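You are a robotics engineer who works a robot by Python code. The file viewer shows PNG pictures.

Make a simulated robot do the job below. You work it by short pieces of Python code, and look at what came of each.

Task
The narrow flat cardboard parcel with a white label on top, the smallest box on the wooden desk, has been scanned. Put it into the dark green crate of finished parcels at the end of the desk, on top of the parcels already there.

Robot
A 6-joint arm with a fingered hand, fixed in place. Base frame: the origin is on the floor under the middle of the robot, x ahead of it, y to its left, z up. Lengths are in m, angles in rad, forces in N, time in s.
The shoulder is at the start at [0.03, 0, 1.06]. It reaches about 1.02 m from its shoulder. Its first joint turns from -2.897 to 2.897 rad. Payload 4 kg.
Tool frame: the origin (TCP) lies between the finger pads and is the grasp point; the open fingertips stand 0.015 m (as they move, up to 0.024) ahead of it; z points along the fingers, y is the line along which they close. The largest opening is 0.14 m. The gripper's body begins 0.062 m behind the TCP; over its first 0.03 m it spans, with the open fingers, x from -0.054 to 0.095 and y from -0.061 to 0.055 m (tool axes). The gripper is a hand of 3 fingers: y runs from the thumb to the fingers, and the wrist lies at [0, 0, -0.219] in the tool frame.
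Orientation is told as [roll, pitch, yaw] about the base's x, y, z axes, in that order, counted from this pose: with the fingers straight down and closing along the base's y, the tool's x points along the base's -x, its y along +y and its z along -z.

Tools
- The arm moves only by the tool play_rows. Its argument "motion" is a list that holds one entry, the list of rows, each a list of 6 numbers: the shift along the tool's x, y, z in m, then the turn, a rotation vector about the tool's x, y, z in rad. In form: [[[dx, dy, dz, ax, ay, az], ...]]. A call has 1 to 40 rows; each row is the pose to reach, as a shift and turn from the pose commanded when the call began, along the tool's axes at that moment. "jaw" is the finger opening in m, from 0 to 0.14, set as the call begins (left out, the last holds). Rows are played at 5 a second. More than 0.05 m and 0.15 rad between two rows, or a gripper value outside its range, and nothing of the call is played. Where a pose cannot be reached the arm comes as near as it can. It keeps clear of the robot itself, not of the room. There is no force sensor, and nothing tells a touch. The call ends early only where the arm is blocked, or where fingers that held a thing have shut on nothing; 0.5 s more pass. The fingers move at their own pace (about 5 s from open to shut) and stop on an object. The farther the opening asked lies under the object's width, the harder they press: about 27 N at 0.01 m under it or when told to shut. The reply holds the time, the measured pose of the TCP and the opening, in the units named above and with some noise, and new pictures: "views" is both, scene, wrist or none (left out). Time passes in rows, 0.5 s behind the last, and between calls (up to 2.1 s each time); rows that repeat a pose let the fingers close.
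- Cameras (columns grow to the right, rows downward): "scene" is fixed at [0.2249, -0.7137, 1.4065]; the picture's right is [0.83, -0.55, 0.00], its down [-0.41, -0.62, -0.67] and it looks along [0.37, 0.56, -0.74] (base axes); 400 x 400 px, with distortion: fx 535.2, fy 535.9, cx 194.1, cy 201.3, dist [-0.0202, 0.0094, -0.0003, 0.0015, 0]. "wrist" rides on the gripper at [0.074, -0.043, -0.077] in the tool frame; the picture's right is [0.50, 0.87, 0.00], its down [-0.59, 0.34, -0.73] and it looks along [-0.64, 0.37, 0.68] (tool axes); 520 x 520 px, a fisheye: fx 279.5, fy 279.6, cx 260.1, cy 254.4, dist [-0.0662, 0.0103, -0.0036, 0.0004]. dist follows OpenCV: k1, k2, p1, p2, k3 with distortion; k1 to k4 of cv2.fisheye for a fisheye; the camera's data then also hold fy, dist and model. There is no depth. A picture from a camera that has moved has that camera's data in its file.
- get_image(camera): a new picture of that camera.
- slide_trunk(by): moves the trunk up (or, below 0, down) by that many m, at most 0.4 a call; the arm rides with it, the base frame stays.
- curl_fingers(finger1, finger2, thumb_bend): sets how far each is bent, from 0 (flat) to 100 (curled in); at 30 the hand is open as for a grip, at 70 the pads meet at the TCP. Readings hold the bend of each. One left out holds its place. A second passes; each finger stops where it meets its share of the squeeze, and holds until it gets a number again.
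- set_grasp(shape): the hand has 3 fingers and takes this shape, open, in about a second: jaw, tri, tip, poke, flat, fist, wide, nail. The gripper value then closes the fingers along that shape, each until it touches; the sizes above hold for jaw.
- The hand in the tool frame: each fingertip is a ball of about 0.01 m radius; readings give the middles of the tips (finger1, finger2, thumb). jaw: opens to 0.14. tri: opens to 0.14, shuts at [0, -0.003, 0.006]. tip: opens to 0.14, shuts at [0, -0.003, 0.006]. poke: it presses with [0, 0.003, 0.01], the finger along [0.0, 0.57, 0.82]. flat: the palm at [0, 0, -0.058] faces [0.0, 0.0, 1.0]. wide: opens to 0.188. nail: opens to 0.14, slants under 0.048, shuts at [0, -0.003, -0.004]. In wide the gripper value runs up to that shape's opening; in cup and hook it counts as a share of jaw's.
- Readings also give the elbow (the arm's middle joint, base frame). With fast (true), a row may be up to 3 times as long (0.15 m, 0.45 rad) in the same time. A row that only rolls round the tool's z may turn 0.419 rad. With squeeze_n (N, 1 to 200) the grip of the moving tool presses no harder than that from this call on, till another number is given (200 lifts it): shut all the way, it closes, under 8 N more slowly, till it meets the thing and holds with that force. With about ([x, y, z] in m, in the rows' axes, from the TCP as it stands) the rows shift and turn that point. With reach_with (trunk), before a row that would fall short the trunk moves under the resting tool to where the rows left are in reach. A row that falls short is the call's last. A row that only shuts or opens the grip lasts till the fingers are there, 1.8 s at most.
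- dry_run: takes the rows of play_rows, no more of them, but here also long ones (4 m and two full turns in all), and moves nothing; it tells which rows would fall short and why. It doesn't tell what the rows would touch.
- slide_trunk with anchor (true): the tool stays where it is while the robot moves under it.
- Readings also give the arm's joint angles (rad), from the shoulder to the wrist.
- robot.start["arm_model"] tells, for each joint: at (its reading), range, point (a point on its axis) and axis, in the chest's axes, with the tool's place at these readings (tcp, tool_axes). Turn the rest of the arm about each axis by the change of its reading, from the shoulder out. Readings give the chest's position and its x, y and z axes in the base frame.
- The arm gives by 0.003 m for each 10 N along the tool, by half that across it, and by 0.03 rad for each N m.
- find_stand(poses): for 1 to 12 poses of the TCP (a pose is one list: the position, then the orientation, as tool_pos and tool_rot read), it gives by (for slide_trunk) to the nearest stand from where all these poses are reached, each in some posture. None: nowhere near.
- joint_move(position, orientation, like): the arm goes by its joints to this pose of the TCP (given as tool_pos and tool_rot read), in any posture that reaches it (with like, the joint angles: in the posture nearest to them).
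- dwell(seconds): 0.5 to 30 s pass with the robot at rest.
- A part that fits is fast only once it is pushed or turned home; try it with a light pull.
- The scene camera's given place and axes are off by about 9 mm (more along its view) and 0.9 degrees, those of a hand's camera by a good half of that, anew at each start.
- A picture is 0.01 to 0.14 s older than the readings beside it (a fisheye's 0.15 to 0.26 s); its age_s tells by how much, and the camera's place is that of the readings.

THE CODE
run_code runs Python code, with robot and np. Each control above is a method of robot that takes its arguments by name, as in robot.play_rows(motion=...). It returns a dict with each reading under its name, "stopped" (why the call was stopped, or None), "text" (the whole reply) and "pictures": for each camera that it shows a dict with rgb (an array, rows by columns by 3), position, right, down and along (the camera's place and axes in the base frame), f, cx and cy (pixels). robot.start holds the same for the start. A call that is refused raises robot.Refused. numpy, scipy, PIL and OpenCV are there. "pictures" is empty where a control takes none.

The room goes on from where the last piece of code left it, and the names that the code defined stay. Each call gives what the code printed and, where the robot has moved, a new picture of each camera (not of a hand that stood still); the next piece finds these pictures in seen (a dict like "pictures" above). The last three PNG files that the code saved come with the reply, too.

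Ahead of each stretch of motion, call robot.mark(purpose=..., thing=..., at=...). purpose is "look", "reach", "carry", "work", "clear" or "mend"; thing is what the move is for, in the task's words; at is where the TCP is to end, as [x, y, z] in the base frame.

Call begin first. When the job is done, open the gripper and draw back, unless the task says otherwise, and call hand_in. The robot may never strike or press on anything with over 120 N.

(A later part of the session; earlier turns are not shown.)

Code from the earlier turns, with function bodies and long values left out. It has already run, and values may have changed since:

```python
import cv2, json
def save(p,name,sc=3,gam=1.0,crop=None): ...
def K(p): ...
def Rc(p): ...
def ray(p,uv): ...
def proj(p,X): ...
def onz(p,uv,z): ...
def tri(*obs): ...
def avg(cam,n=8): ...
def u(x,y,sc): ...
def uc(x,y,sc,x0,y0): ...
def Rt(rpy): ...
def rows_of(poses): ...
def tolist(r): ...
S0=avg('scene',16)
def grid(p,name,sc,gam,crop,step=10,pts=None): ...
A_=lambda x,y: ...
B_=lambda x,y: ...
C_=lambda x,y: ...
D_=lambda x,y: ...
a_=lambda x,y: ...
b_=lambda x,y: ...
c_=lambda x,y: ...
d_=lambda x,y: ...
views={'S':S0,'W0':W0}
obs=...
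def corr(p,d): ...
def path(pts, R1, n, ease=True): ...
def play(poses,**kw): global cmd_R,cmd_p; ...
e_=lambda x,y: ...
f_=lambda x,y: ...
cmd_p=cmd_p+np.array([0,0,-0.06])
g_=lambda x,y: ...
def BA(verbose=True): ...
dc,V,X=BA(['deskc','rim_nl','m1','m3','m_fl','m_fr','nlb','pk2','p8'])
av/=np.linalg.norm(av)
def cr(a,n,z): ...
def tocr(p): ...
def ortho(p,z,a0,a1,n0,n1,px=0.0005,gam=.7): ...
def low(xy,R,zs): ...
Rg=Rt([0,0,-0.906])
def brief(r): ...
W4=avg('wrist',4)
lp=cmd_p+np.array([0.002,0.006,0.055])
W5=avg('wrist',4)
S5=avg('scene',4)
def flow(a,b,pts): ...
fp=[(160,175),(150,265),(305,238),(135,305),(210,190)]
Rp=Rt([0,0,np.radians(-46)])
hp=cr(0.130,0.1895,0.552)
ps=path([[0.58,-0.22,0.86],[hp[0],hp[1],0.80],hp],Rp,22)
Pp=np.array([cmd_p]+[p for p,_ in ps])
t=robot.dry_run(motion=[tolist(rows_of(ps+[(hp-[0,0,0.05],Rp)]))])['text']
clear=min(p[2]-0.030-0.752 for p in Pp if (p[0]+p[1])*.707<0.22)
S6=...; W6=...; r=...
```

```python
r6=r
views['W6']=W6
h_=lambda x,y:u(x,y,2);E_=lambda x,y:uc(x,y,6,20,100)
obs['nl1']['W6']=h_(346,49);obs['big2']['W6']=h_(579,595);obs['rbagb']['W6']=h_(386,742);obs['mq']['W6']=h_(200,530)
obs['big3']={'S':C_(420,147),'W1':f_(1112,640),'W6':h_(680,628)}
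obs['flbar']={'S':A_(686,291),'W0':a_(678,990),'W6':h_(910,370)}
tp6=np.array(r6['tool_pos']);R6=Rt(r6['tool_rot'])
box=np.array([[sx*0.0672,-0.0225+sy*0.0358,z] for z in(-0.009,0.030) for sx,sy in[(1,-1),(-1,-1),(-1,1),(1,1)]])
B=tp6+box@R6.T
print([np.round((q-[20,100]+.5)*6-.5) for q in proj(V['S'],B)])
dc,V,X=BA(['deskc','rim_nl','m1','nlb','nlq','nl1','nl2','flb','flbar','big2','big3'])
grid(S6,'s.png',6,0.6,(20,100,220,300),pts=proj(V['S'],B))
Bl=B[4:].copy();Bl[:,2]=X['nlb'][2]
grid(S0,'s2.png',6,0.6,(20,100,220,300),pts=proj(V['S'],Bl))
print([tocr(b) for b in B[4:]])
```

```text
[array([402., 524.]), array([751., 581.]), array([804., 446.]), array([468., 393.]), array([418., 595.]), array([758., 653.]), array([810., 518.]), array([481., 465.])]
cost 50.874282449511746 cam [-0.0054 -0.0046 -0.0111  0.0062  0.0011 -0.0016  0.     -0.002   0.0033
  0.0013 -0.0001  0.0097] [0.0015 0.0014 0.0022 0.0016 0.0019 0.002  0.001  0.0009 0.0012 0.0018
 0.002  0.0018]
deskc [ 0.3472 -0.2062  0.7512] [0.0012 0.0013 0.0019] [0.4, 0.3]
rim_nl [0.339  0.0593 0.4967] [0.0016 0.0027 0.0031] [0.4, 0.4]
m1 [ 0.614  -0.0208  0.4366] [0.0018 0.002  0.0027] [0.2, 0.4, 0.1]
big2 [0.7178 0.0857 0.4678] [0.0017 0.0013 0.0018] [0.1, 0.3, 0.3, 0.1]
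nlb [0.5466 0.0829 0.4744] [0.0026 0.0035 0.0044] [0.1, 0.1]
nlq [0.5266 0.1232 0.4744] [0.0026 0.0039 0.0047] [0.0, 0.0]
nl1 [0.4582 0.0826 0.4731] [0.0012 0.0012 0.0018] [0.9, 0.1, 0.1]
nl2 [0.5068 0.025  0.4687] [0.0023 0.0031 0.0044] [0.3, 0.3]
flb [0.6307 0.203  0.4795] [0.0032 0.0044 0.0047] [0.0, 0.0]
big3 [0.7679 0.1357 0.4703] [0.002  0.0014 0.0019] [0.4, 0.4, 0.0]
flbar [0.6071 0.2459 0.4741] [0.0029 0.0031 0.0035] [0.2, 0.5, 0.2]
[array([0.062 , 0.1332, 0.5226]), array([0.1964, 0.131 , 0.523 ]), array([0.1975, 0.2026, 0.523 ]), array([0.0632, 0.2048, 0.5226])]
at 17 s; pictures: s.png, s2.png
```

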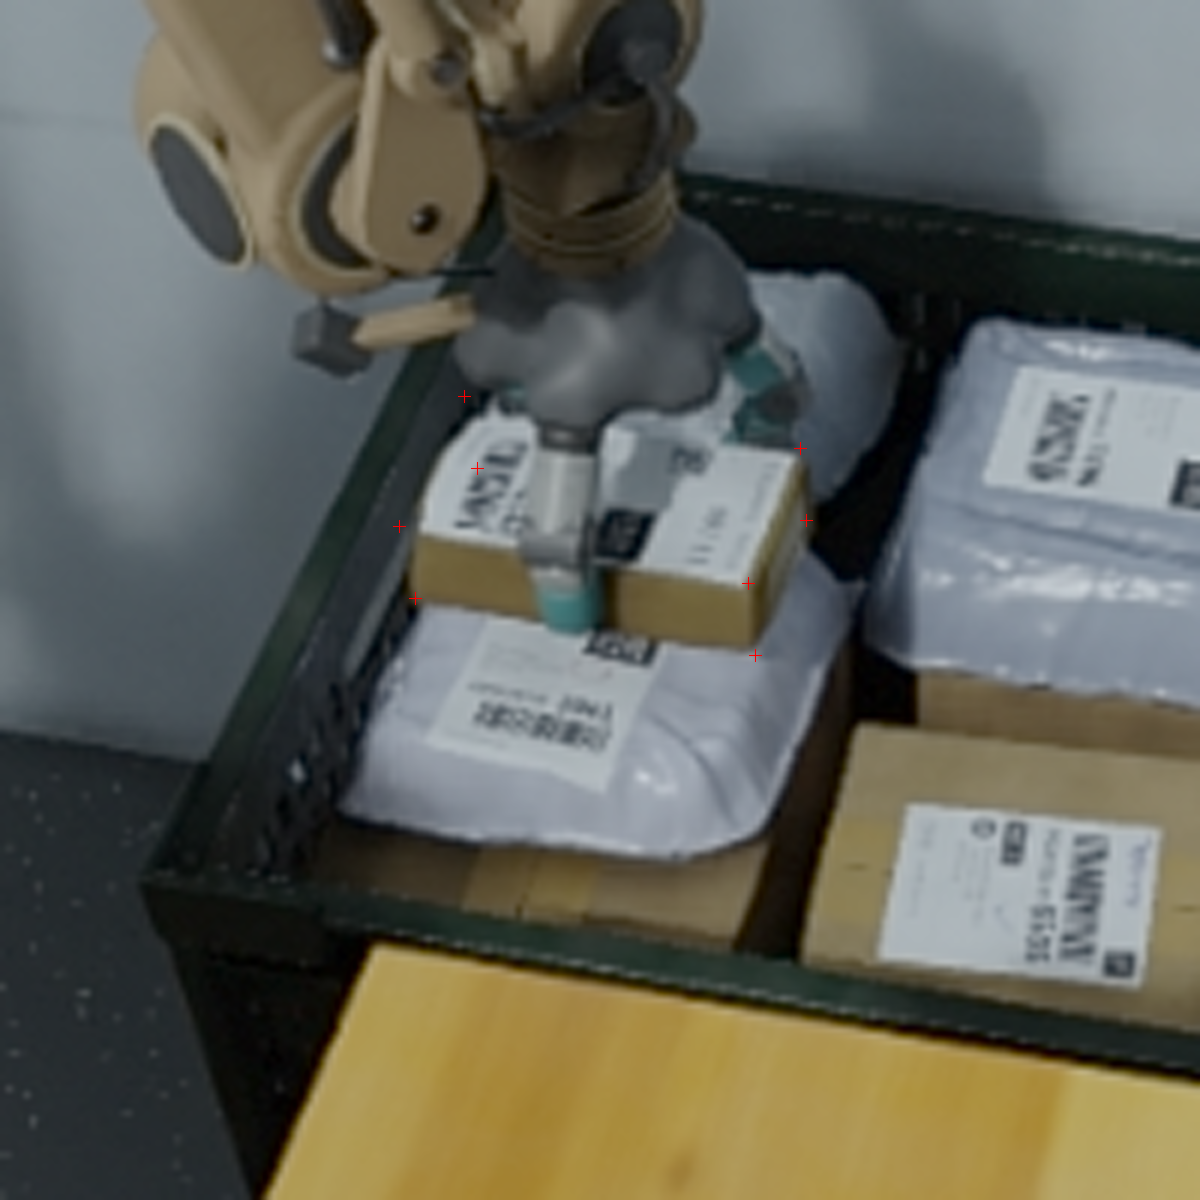

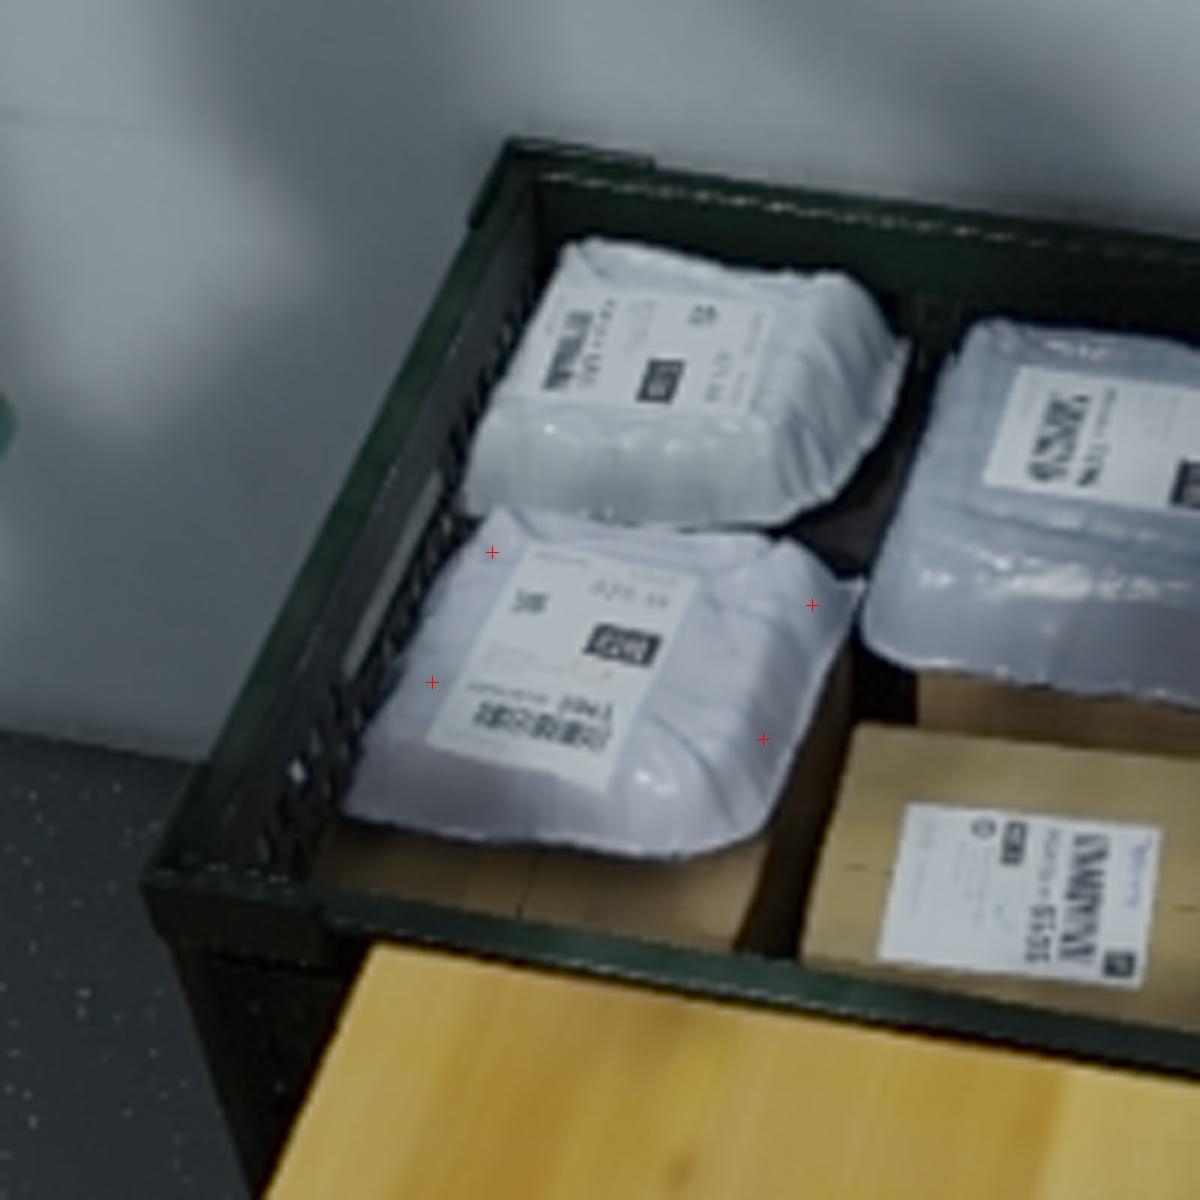

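```python
pp=cmd_p-0.003*av;pp[2]=0.5045
robot.mark(purpose='carry',thing='narrow flat cardboard parcel',at=[float(x) for x in pp])
ps=[(cmd_p+(pp-cmd_p)*s_,Rp) for s_ in(.15,.42,.66,.82,.93,1.)]
r=play(ps)
W7=avg('wrist',6);S7=avg('scene',6)
print(flow(W6,W7,fp))
grid(S7,'s.png',6,0.6,(20,100,220,300));grid(W7,'w.png',2,0.6,(0,0,520,520))
```

```text
clock: 18.7
tool_pos: [0.5599, 0.1002, 0.5073]
tool_rot: [0.007, -0.001, -0.801]
width: 0.0831
shape: fingers
bend: [50.0, 50.0, 40.0]
fingertips: [[0.0389, 0.0238, 0.0063], [-0.0384, 0.0227, 0.0067], [-0.0011, -0.0678, 0.004]]
joint angles: [-0.185, 1.426, 0.0, 2.906, 0.002, 1.566, -0.585]
elbow: [0.3859, 0.067, 1.0524]
joints allow a turn about the tool's z of: [3.491, -2.269]
trunk travel left (down, up): [0.0, 0.59]
chest position: [-0.0003, -0.0006, 1.0011]
chest axes: [[1.0, 0.0, 0.0001], [0.0, 1.0, 0.0], [-0.0001, 0.0, 1.0]]
[(-1, 1, 0.97), (-1, 0, 0.94), (0, 1, 0.95), (0, 0, 0.97), (-1, 1, 0.99)]
at 19 s; pictures: scene, wrist, s.png, w.png
```

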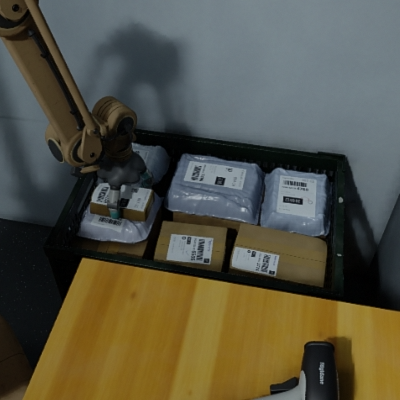

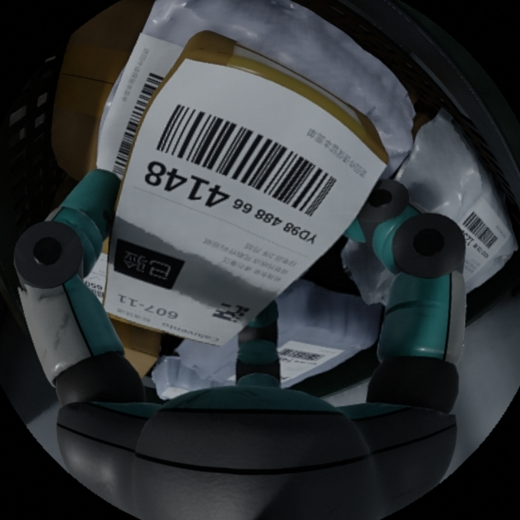

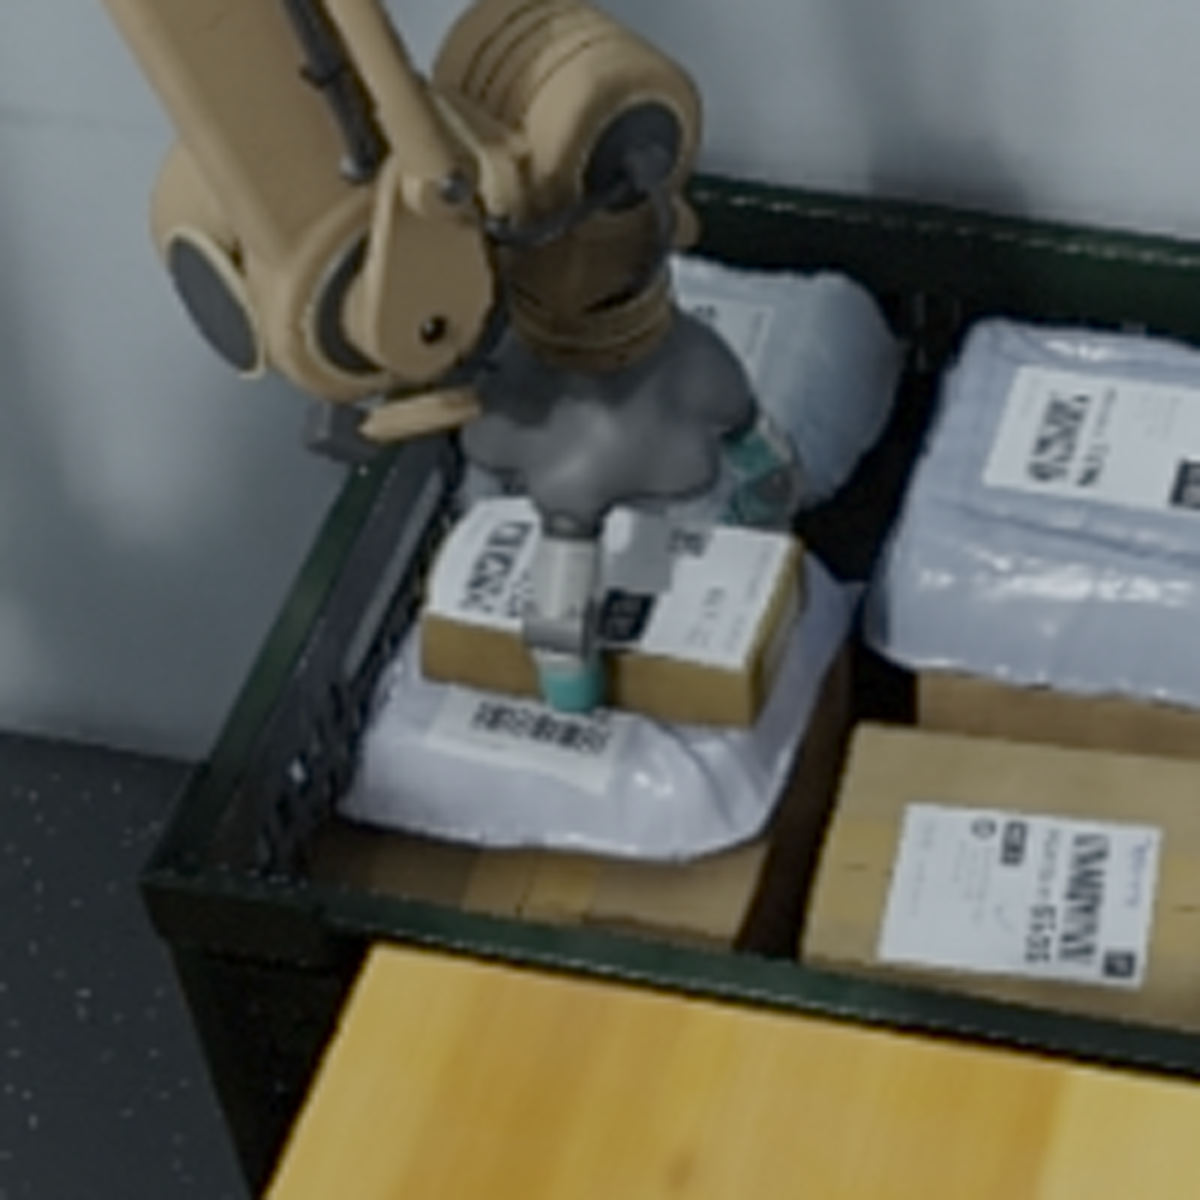

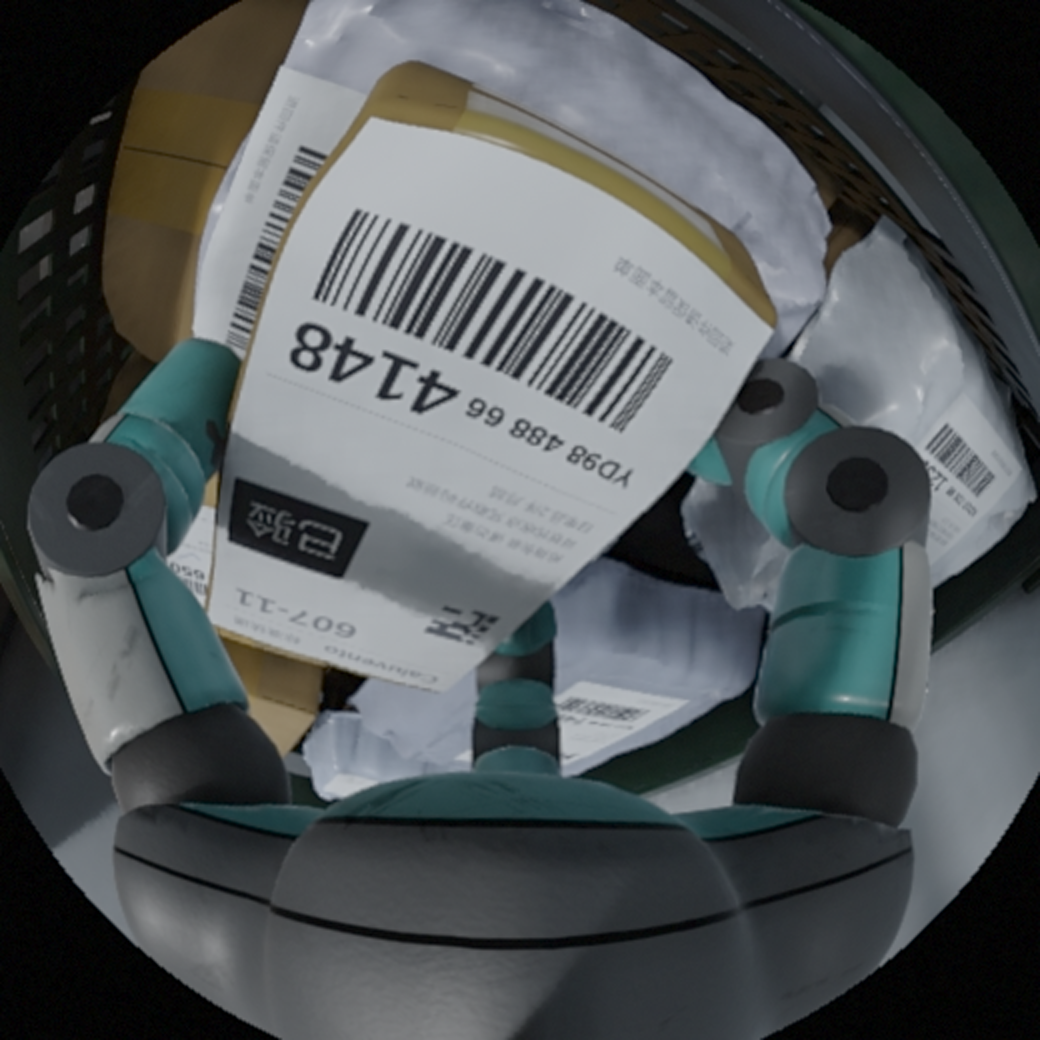

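```python
up=cmd_p+np.array([0,0,0.17])
robot.mark(purpose='clear',thing='narrow flat cardboard parcel',at=[float(x) for x in up])
r=robot.curl_fingers(finger1=30,finger2=30,thumb_bend=30);brief(r)
ft=np.array(r['fingertips']);gap=min(ft[0,1],ft[1,1])-ft[2,1]-0.02;print(gap)
if gap>0.080 and min(ft[0,1],ft[1,1])>0.0255 and ft[2,1]<-0.071:
    r=play(path([up],Rp,8))
    S8=avg('scene',6);grid(S8,'s.png',6,0.6,(20,100,220,300))
```

```text
19.9 None [0.5609, 0.101, 0.5058] [-0.001, 0.0, -0.802] 0.1152 [39.0, 39.0, 24.0] [[0.0547, 0.0327, 0.0087], [-0.0551, 0.0319, 0.0081], [0.0, -0.0857, 0.0023]]
0.09759999999999999
clock: 22.0
tool_pos: [0.5617, 0.1022, 0.6734]
tool_rot: [-0.001, 0.0, -0.802]
width: 0.1239
shape: fingers
bend: [30.0, 30.0, 30.0]
fingertips: [[0.0691, 0.0397, 0.0061], [-0.0694, 0.0404, 0.0059], [0.0003, -0.0803, 0.0066]]
joint angles: [-0.19, 0.988, 0.0, 2.724, -0.002, 1.569, -0.581]
elbow: [0.3297, 0.0567, 1.1989]
joints allow a turn about the tool's z of: [3.491, -2.443]
trunk travel left (down, up): [0.0, 0.59]
chest position: [0.0002, -0.0005, 1.001]
chest axes: [[1.0, 0.0, -0.0004], [0.0, 1.0, -0.0001], [0.0004, 0.0001, 1.0]]
at 22 s; pictures: scene, wrist, s.png
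```

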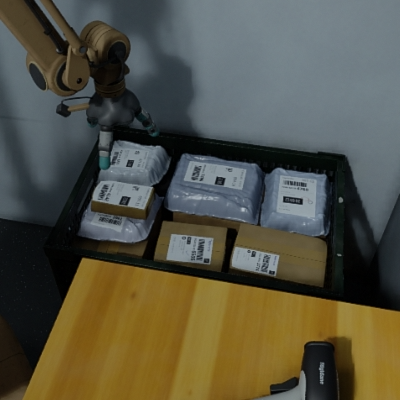

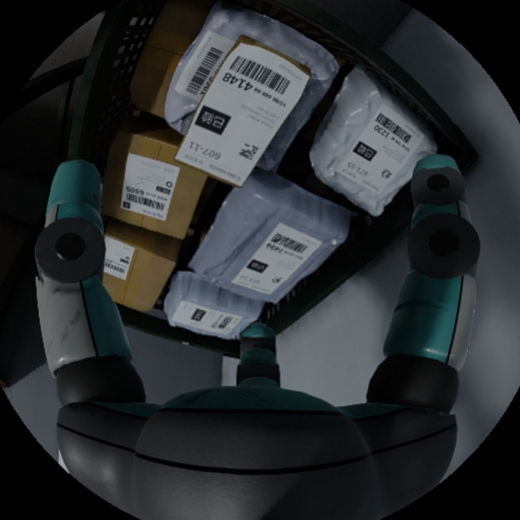

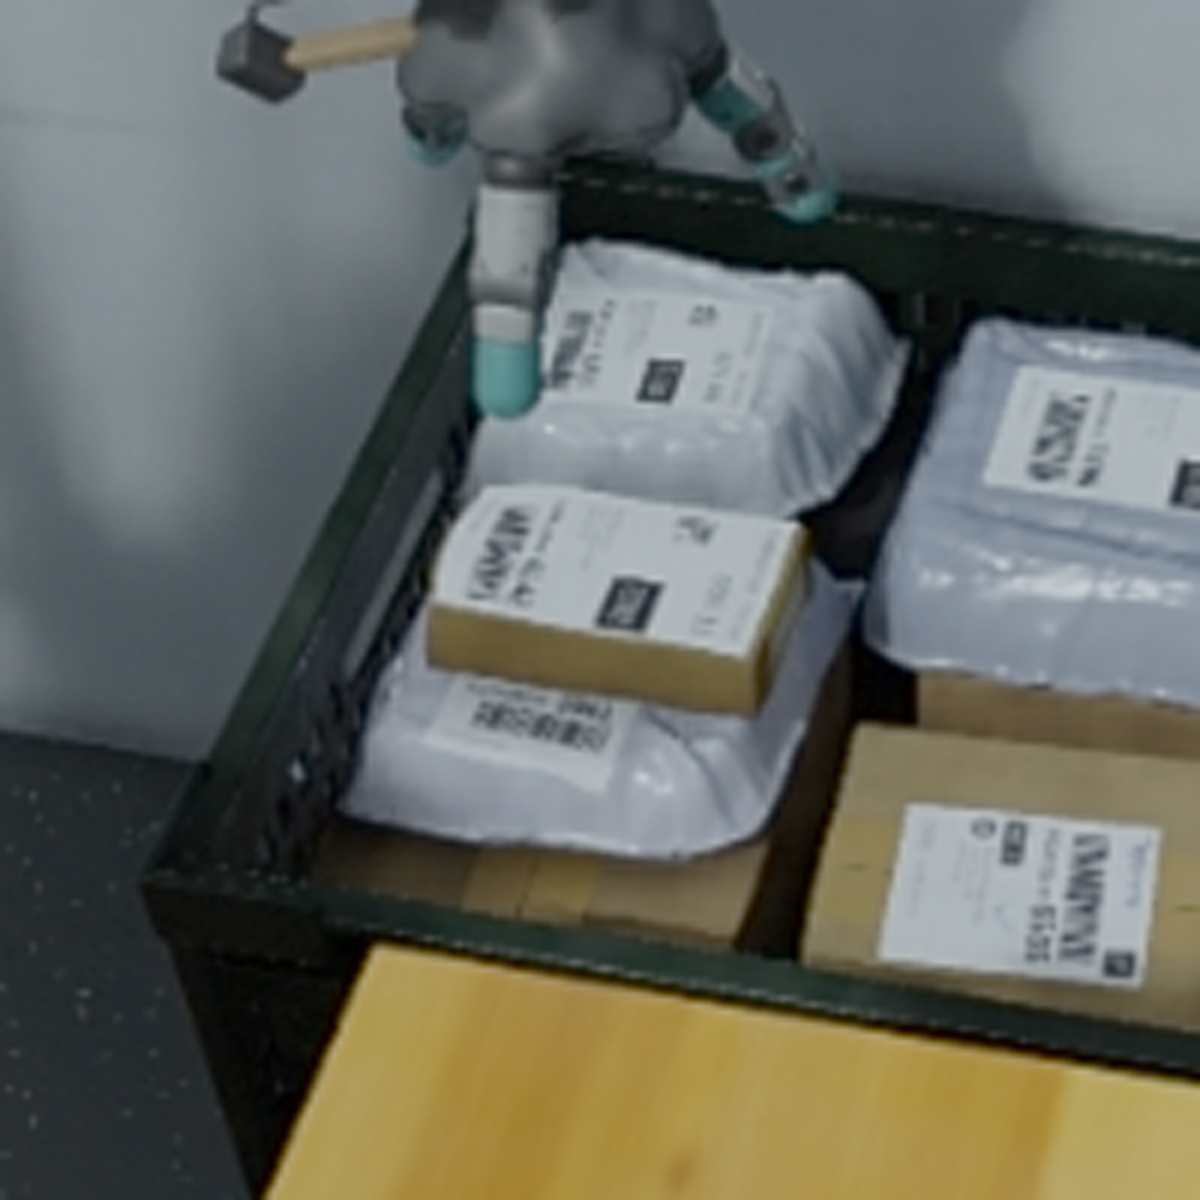

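```python
S9=avg('scene',6);W9=avg('wrist',6)
print('parcel',flow(S8,S9,[(122,196)]))
print('others',flow(S0,S9,[(220,180),(293,198),(195,250),(320,356),(100,226)]))
print(tri((V['S'],E_(630,604)),(corr(W9,dc[6:12]),(211,120))))
```

```text
parcel [(0, 0, 1.0)]
others [(0, 0, 0.94), (0, 0, 1.0), (0, 0, 1.0), (0, 0, 0.99), (-8, 11, 0.84)]
(array([0.5444, 0.0632, 0.5179]), [0.00031305852135626405, 0.0003130585213562873])
at 22 s; pictures: none, as the robot has not moved
```

Request:
hand_in()

```text
Handed in.
```

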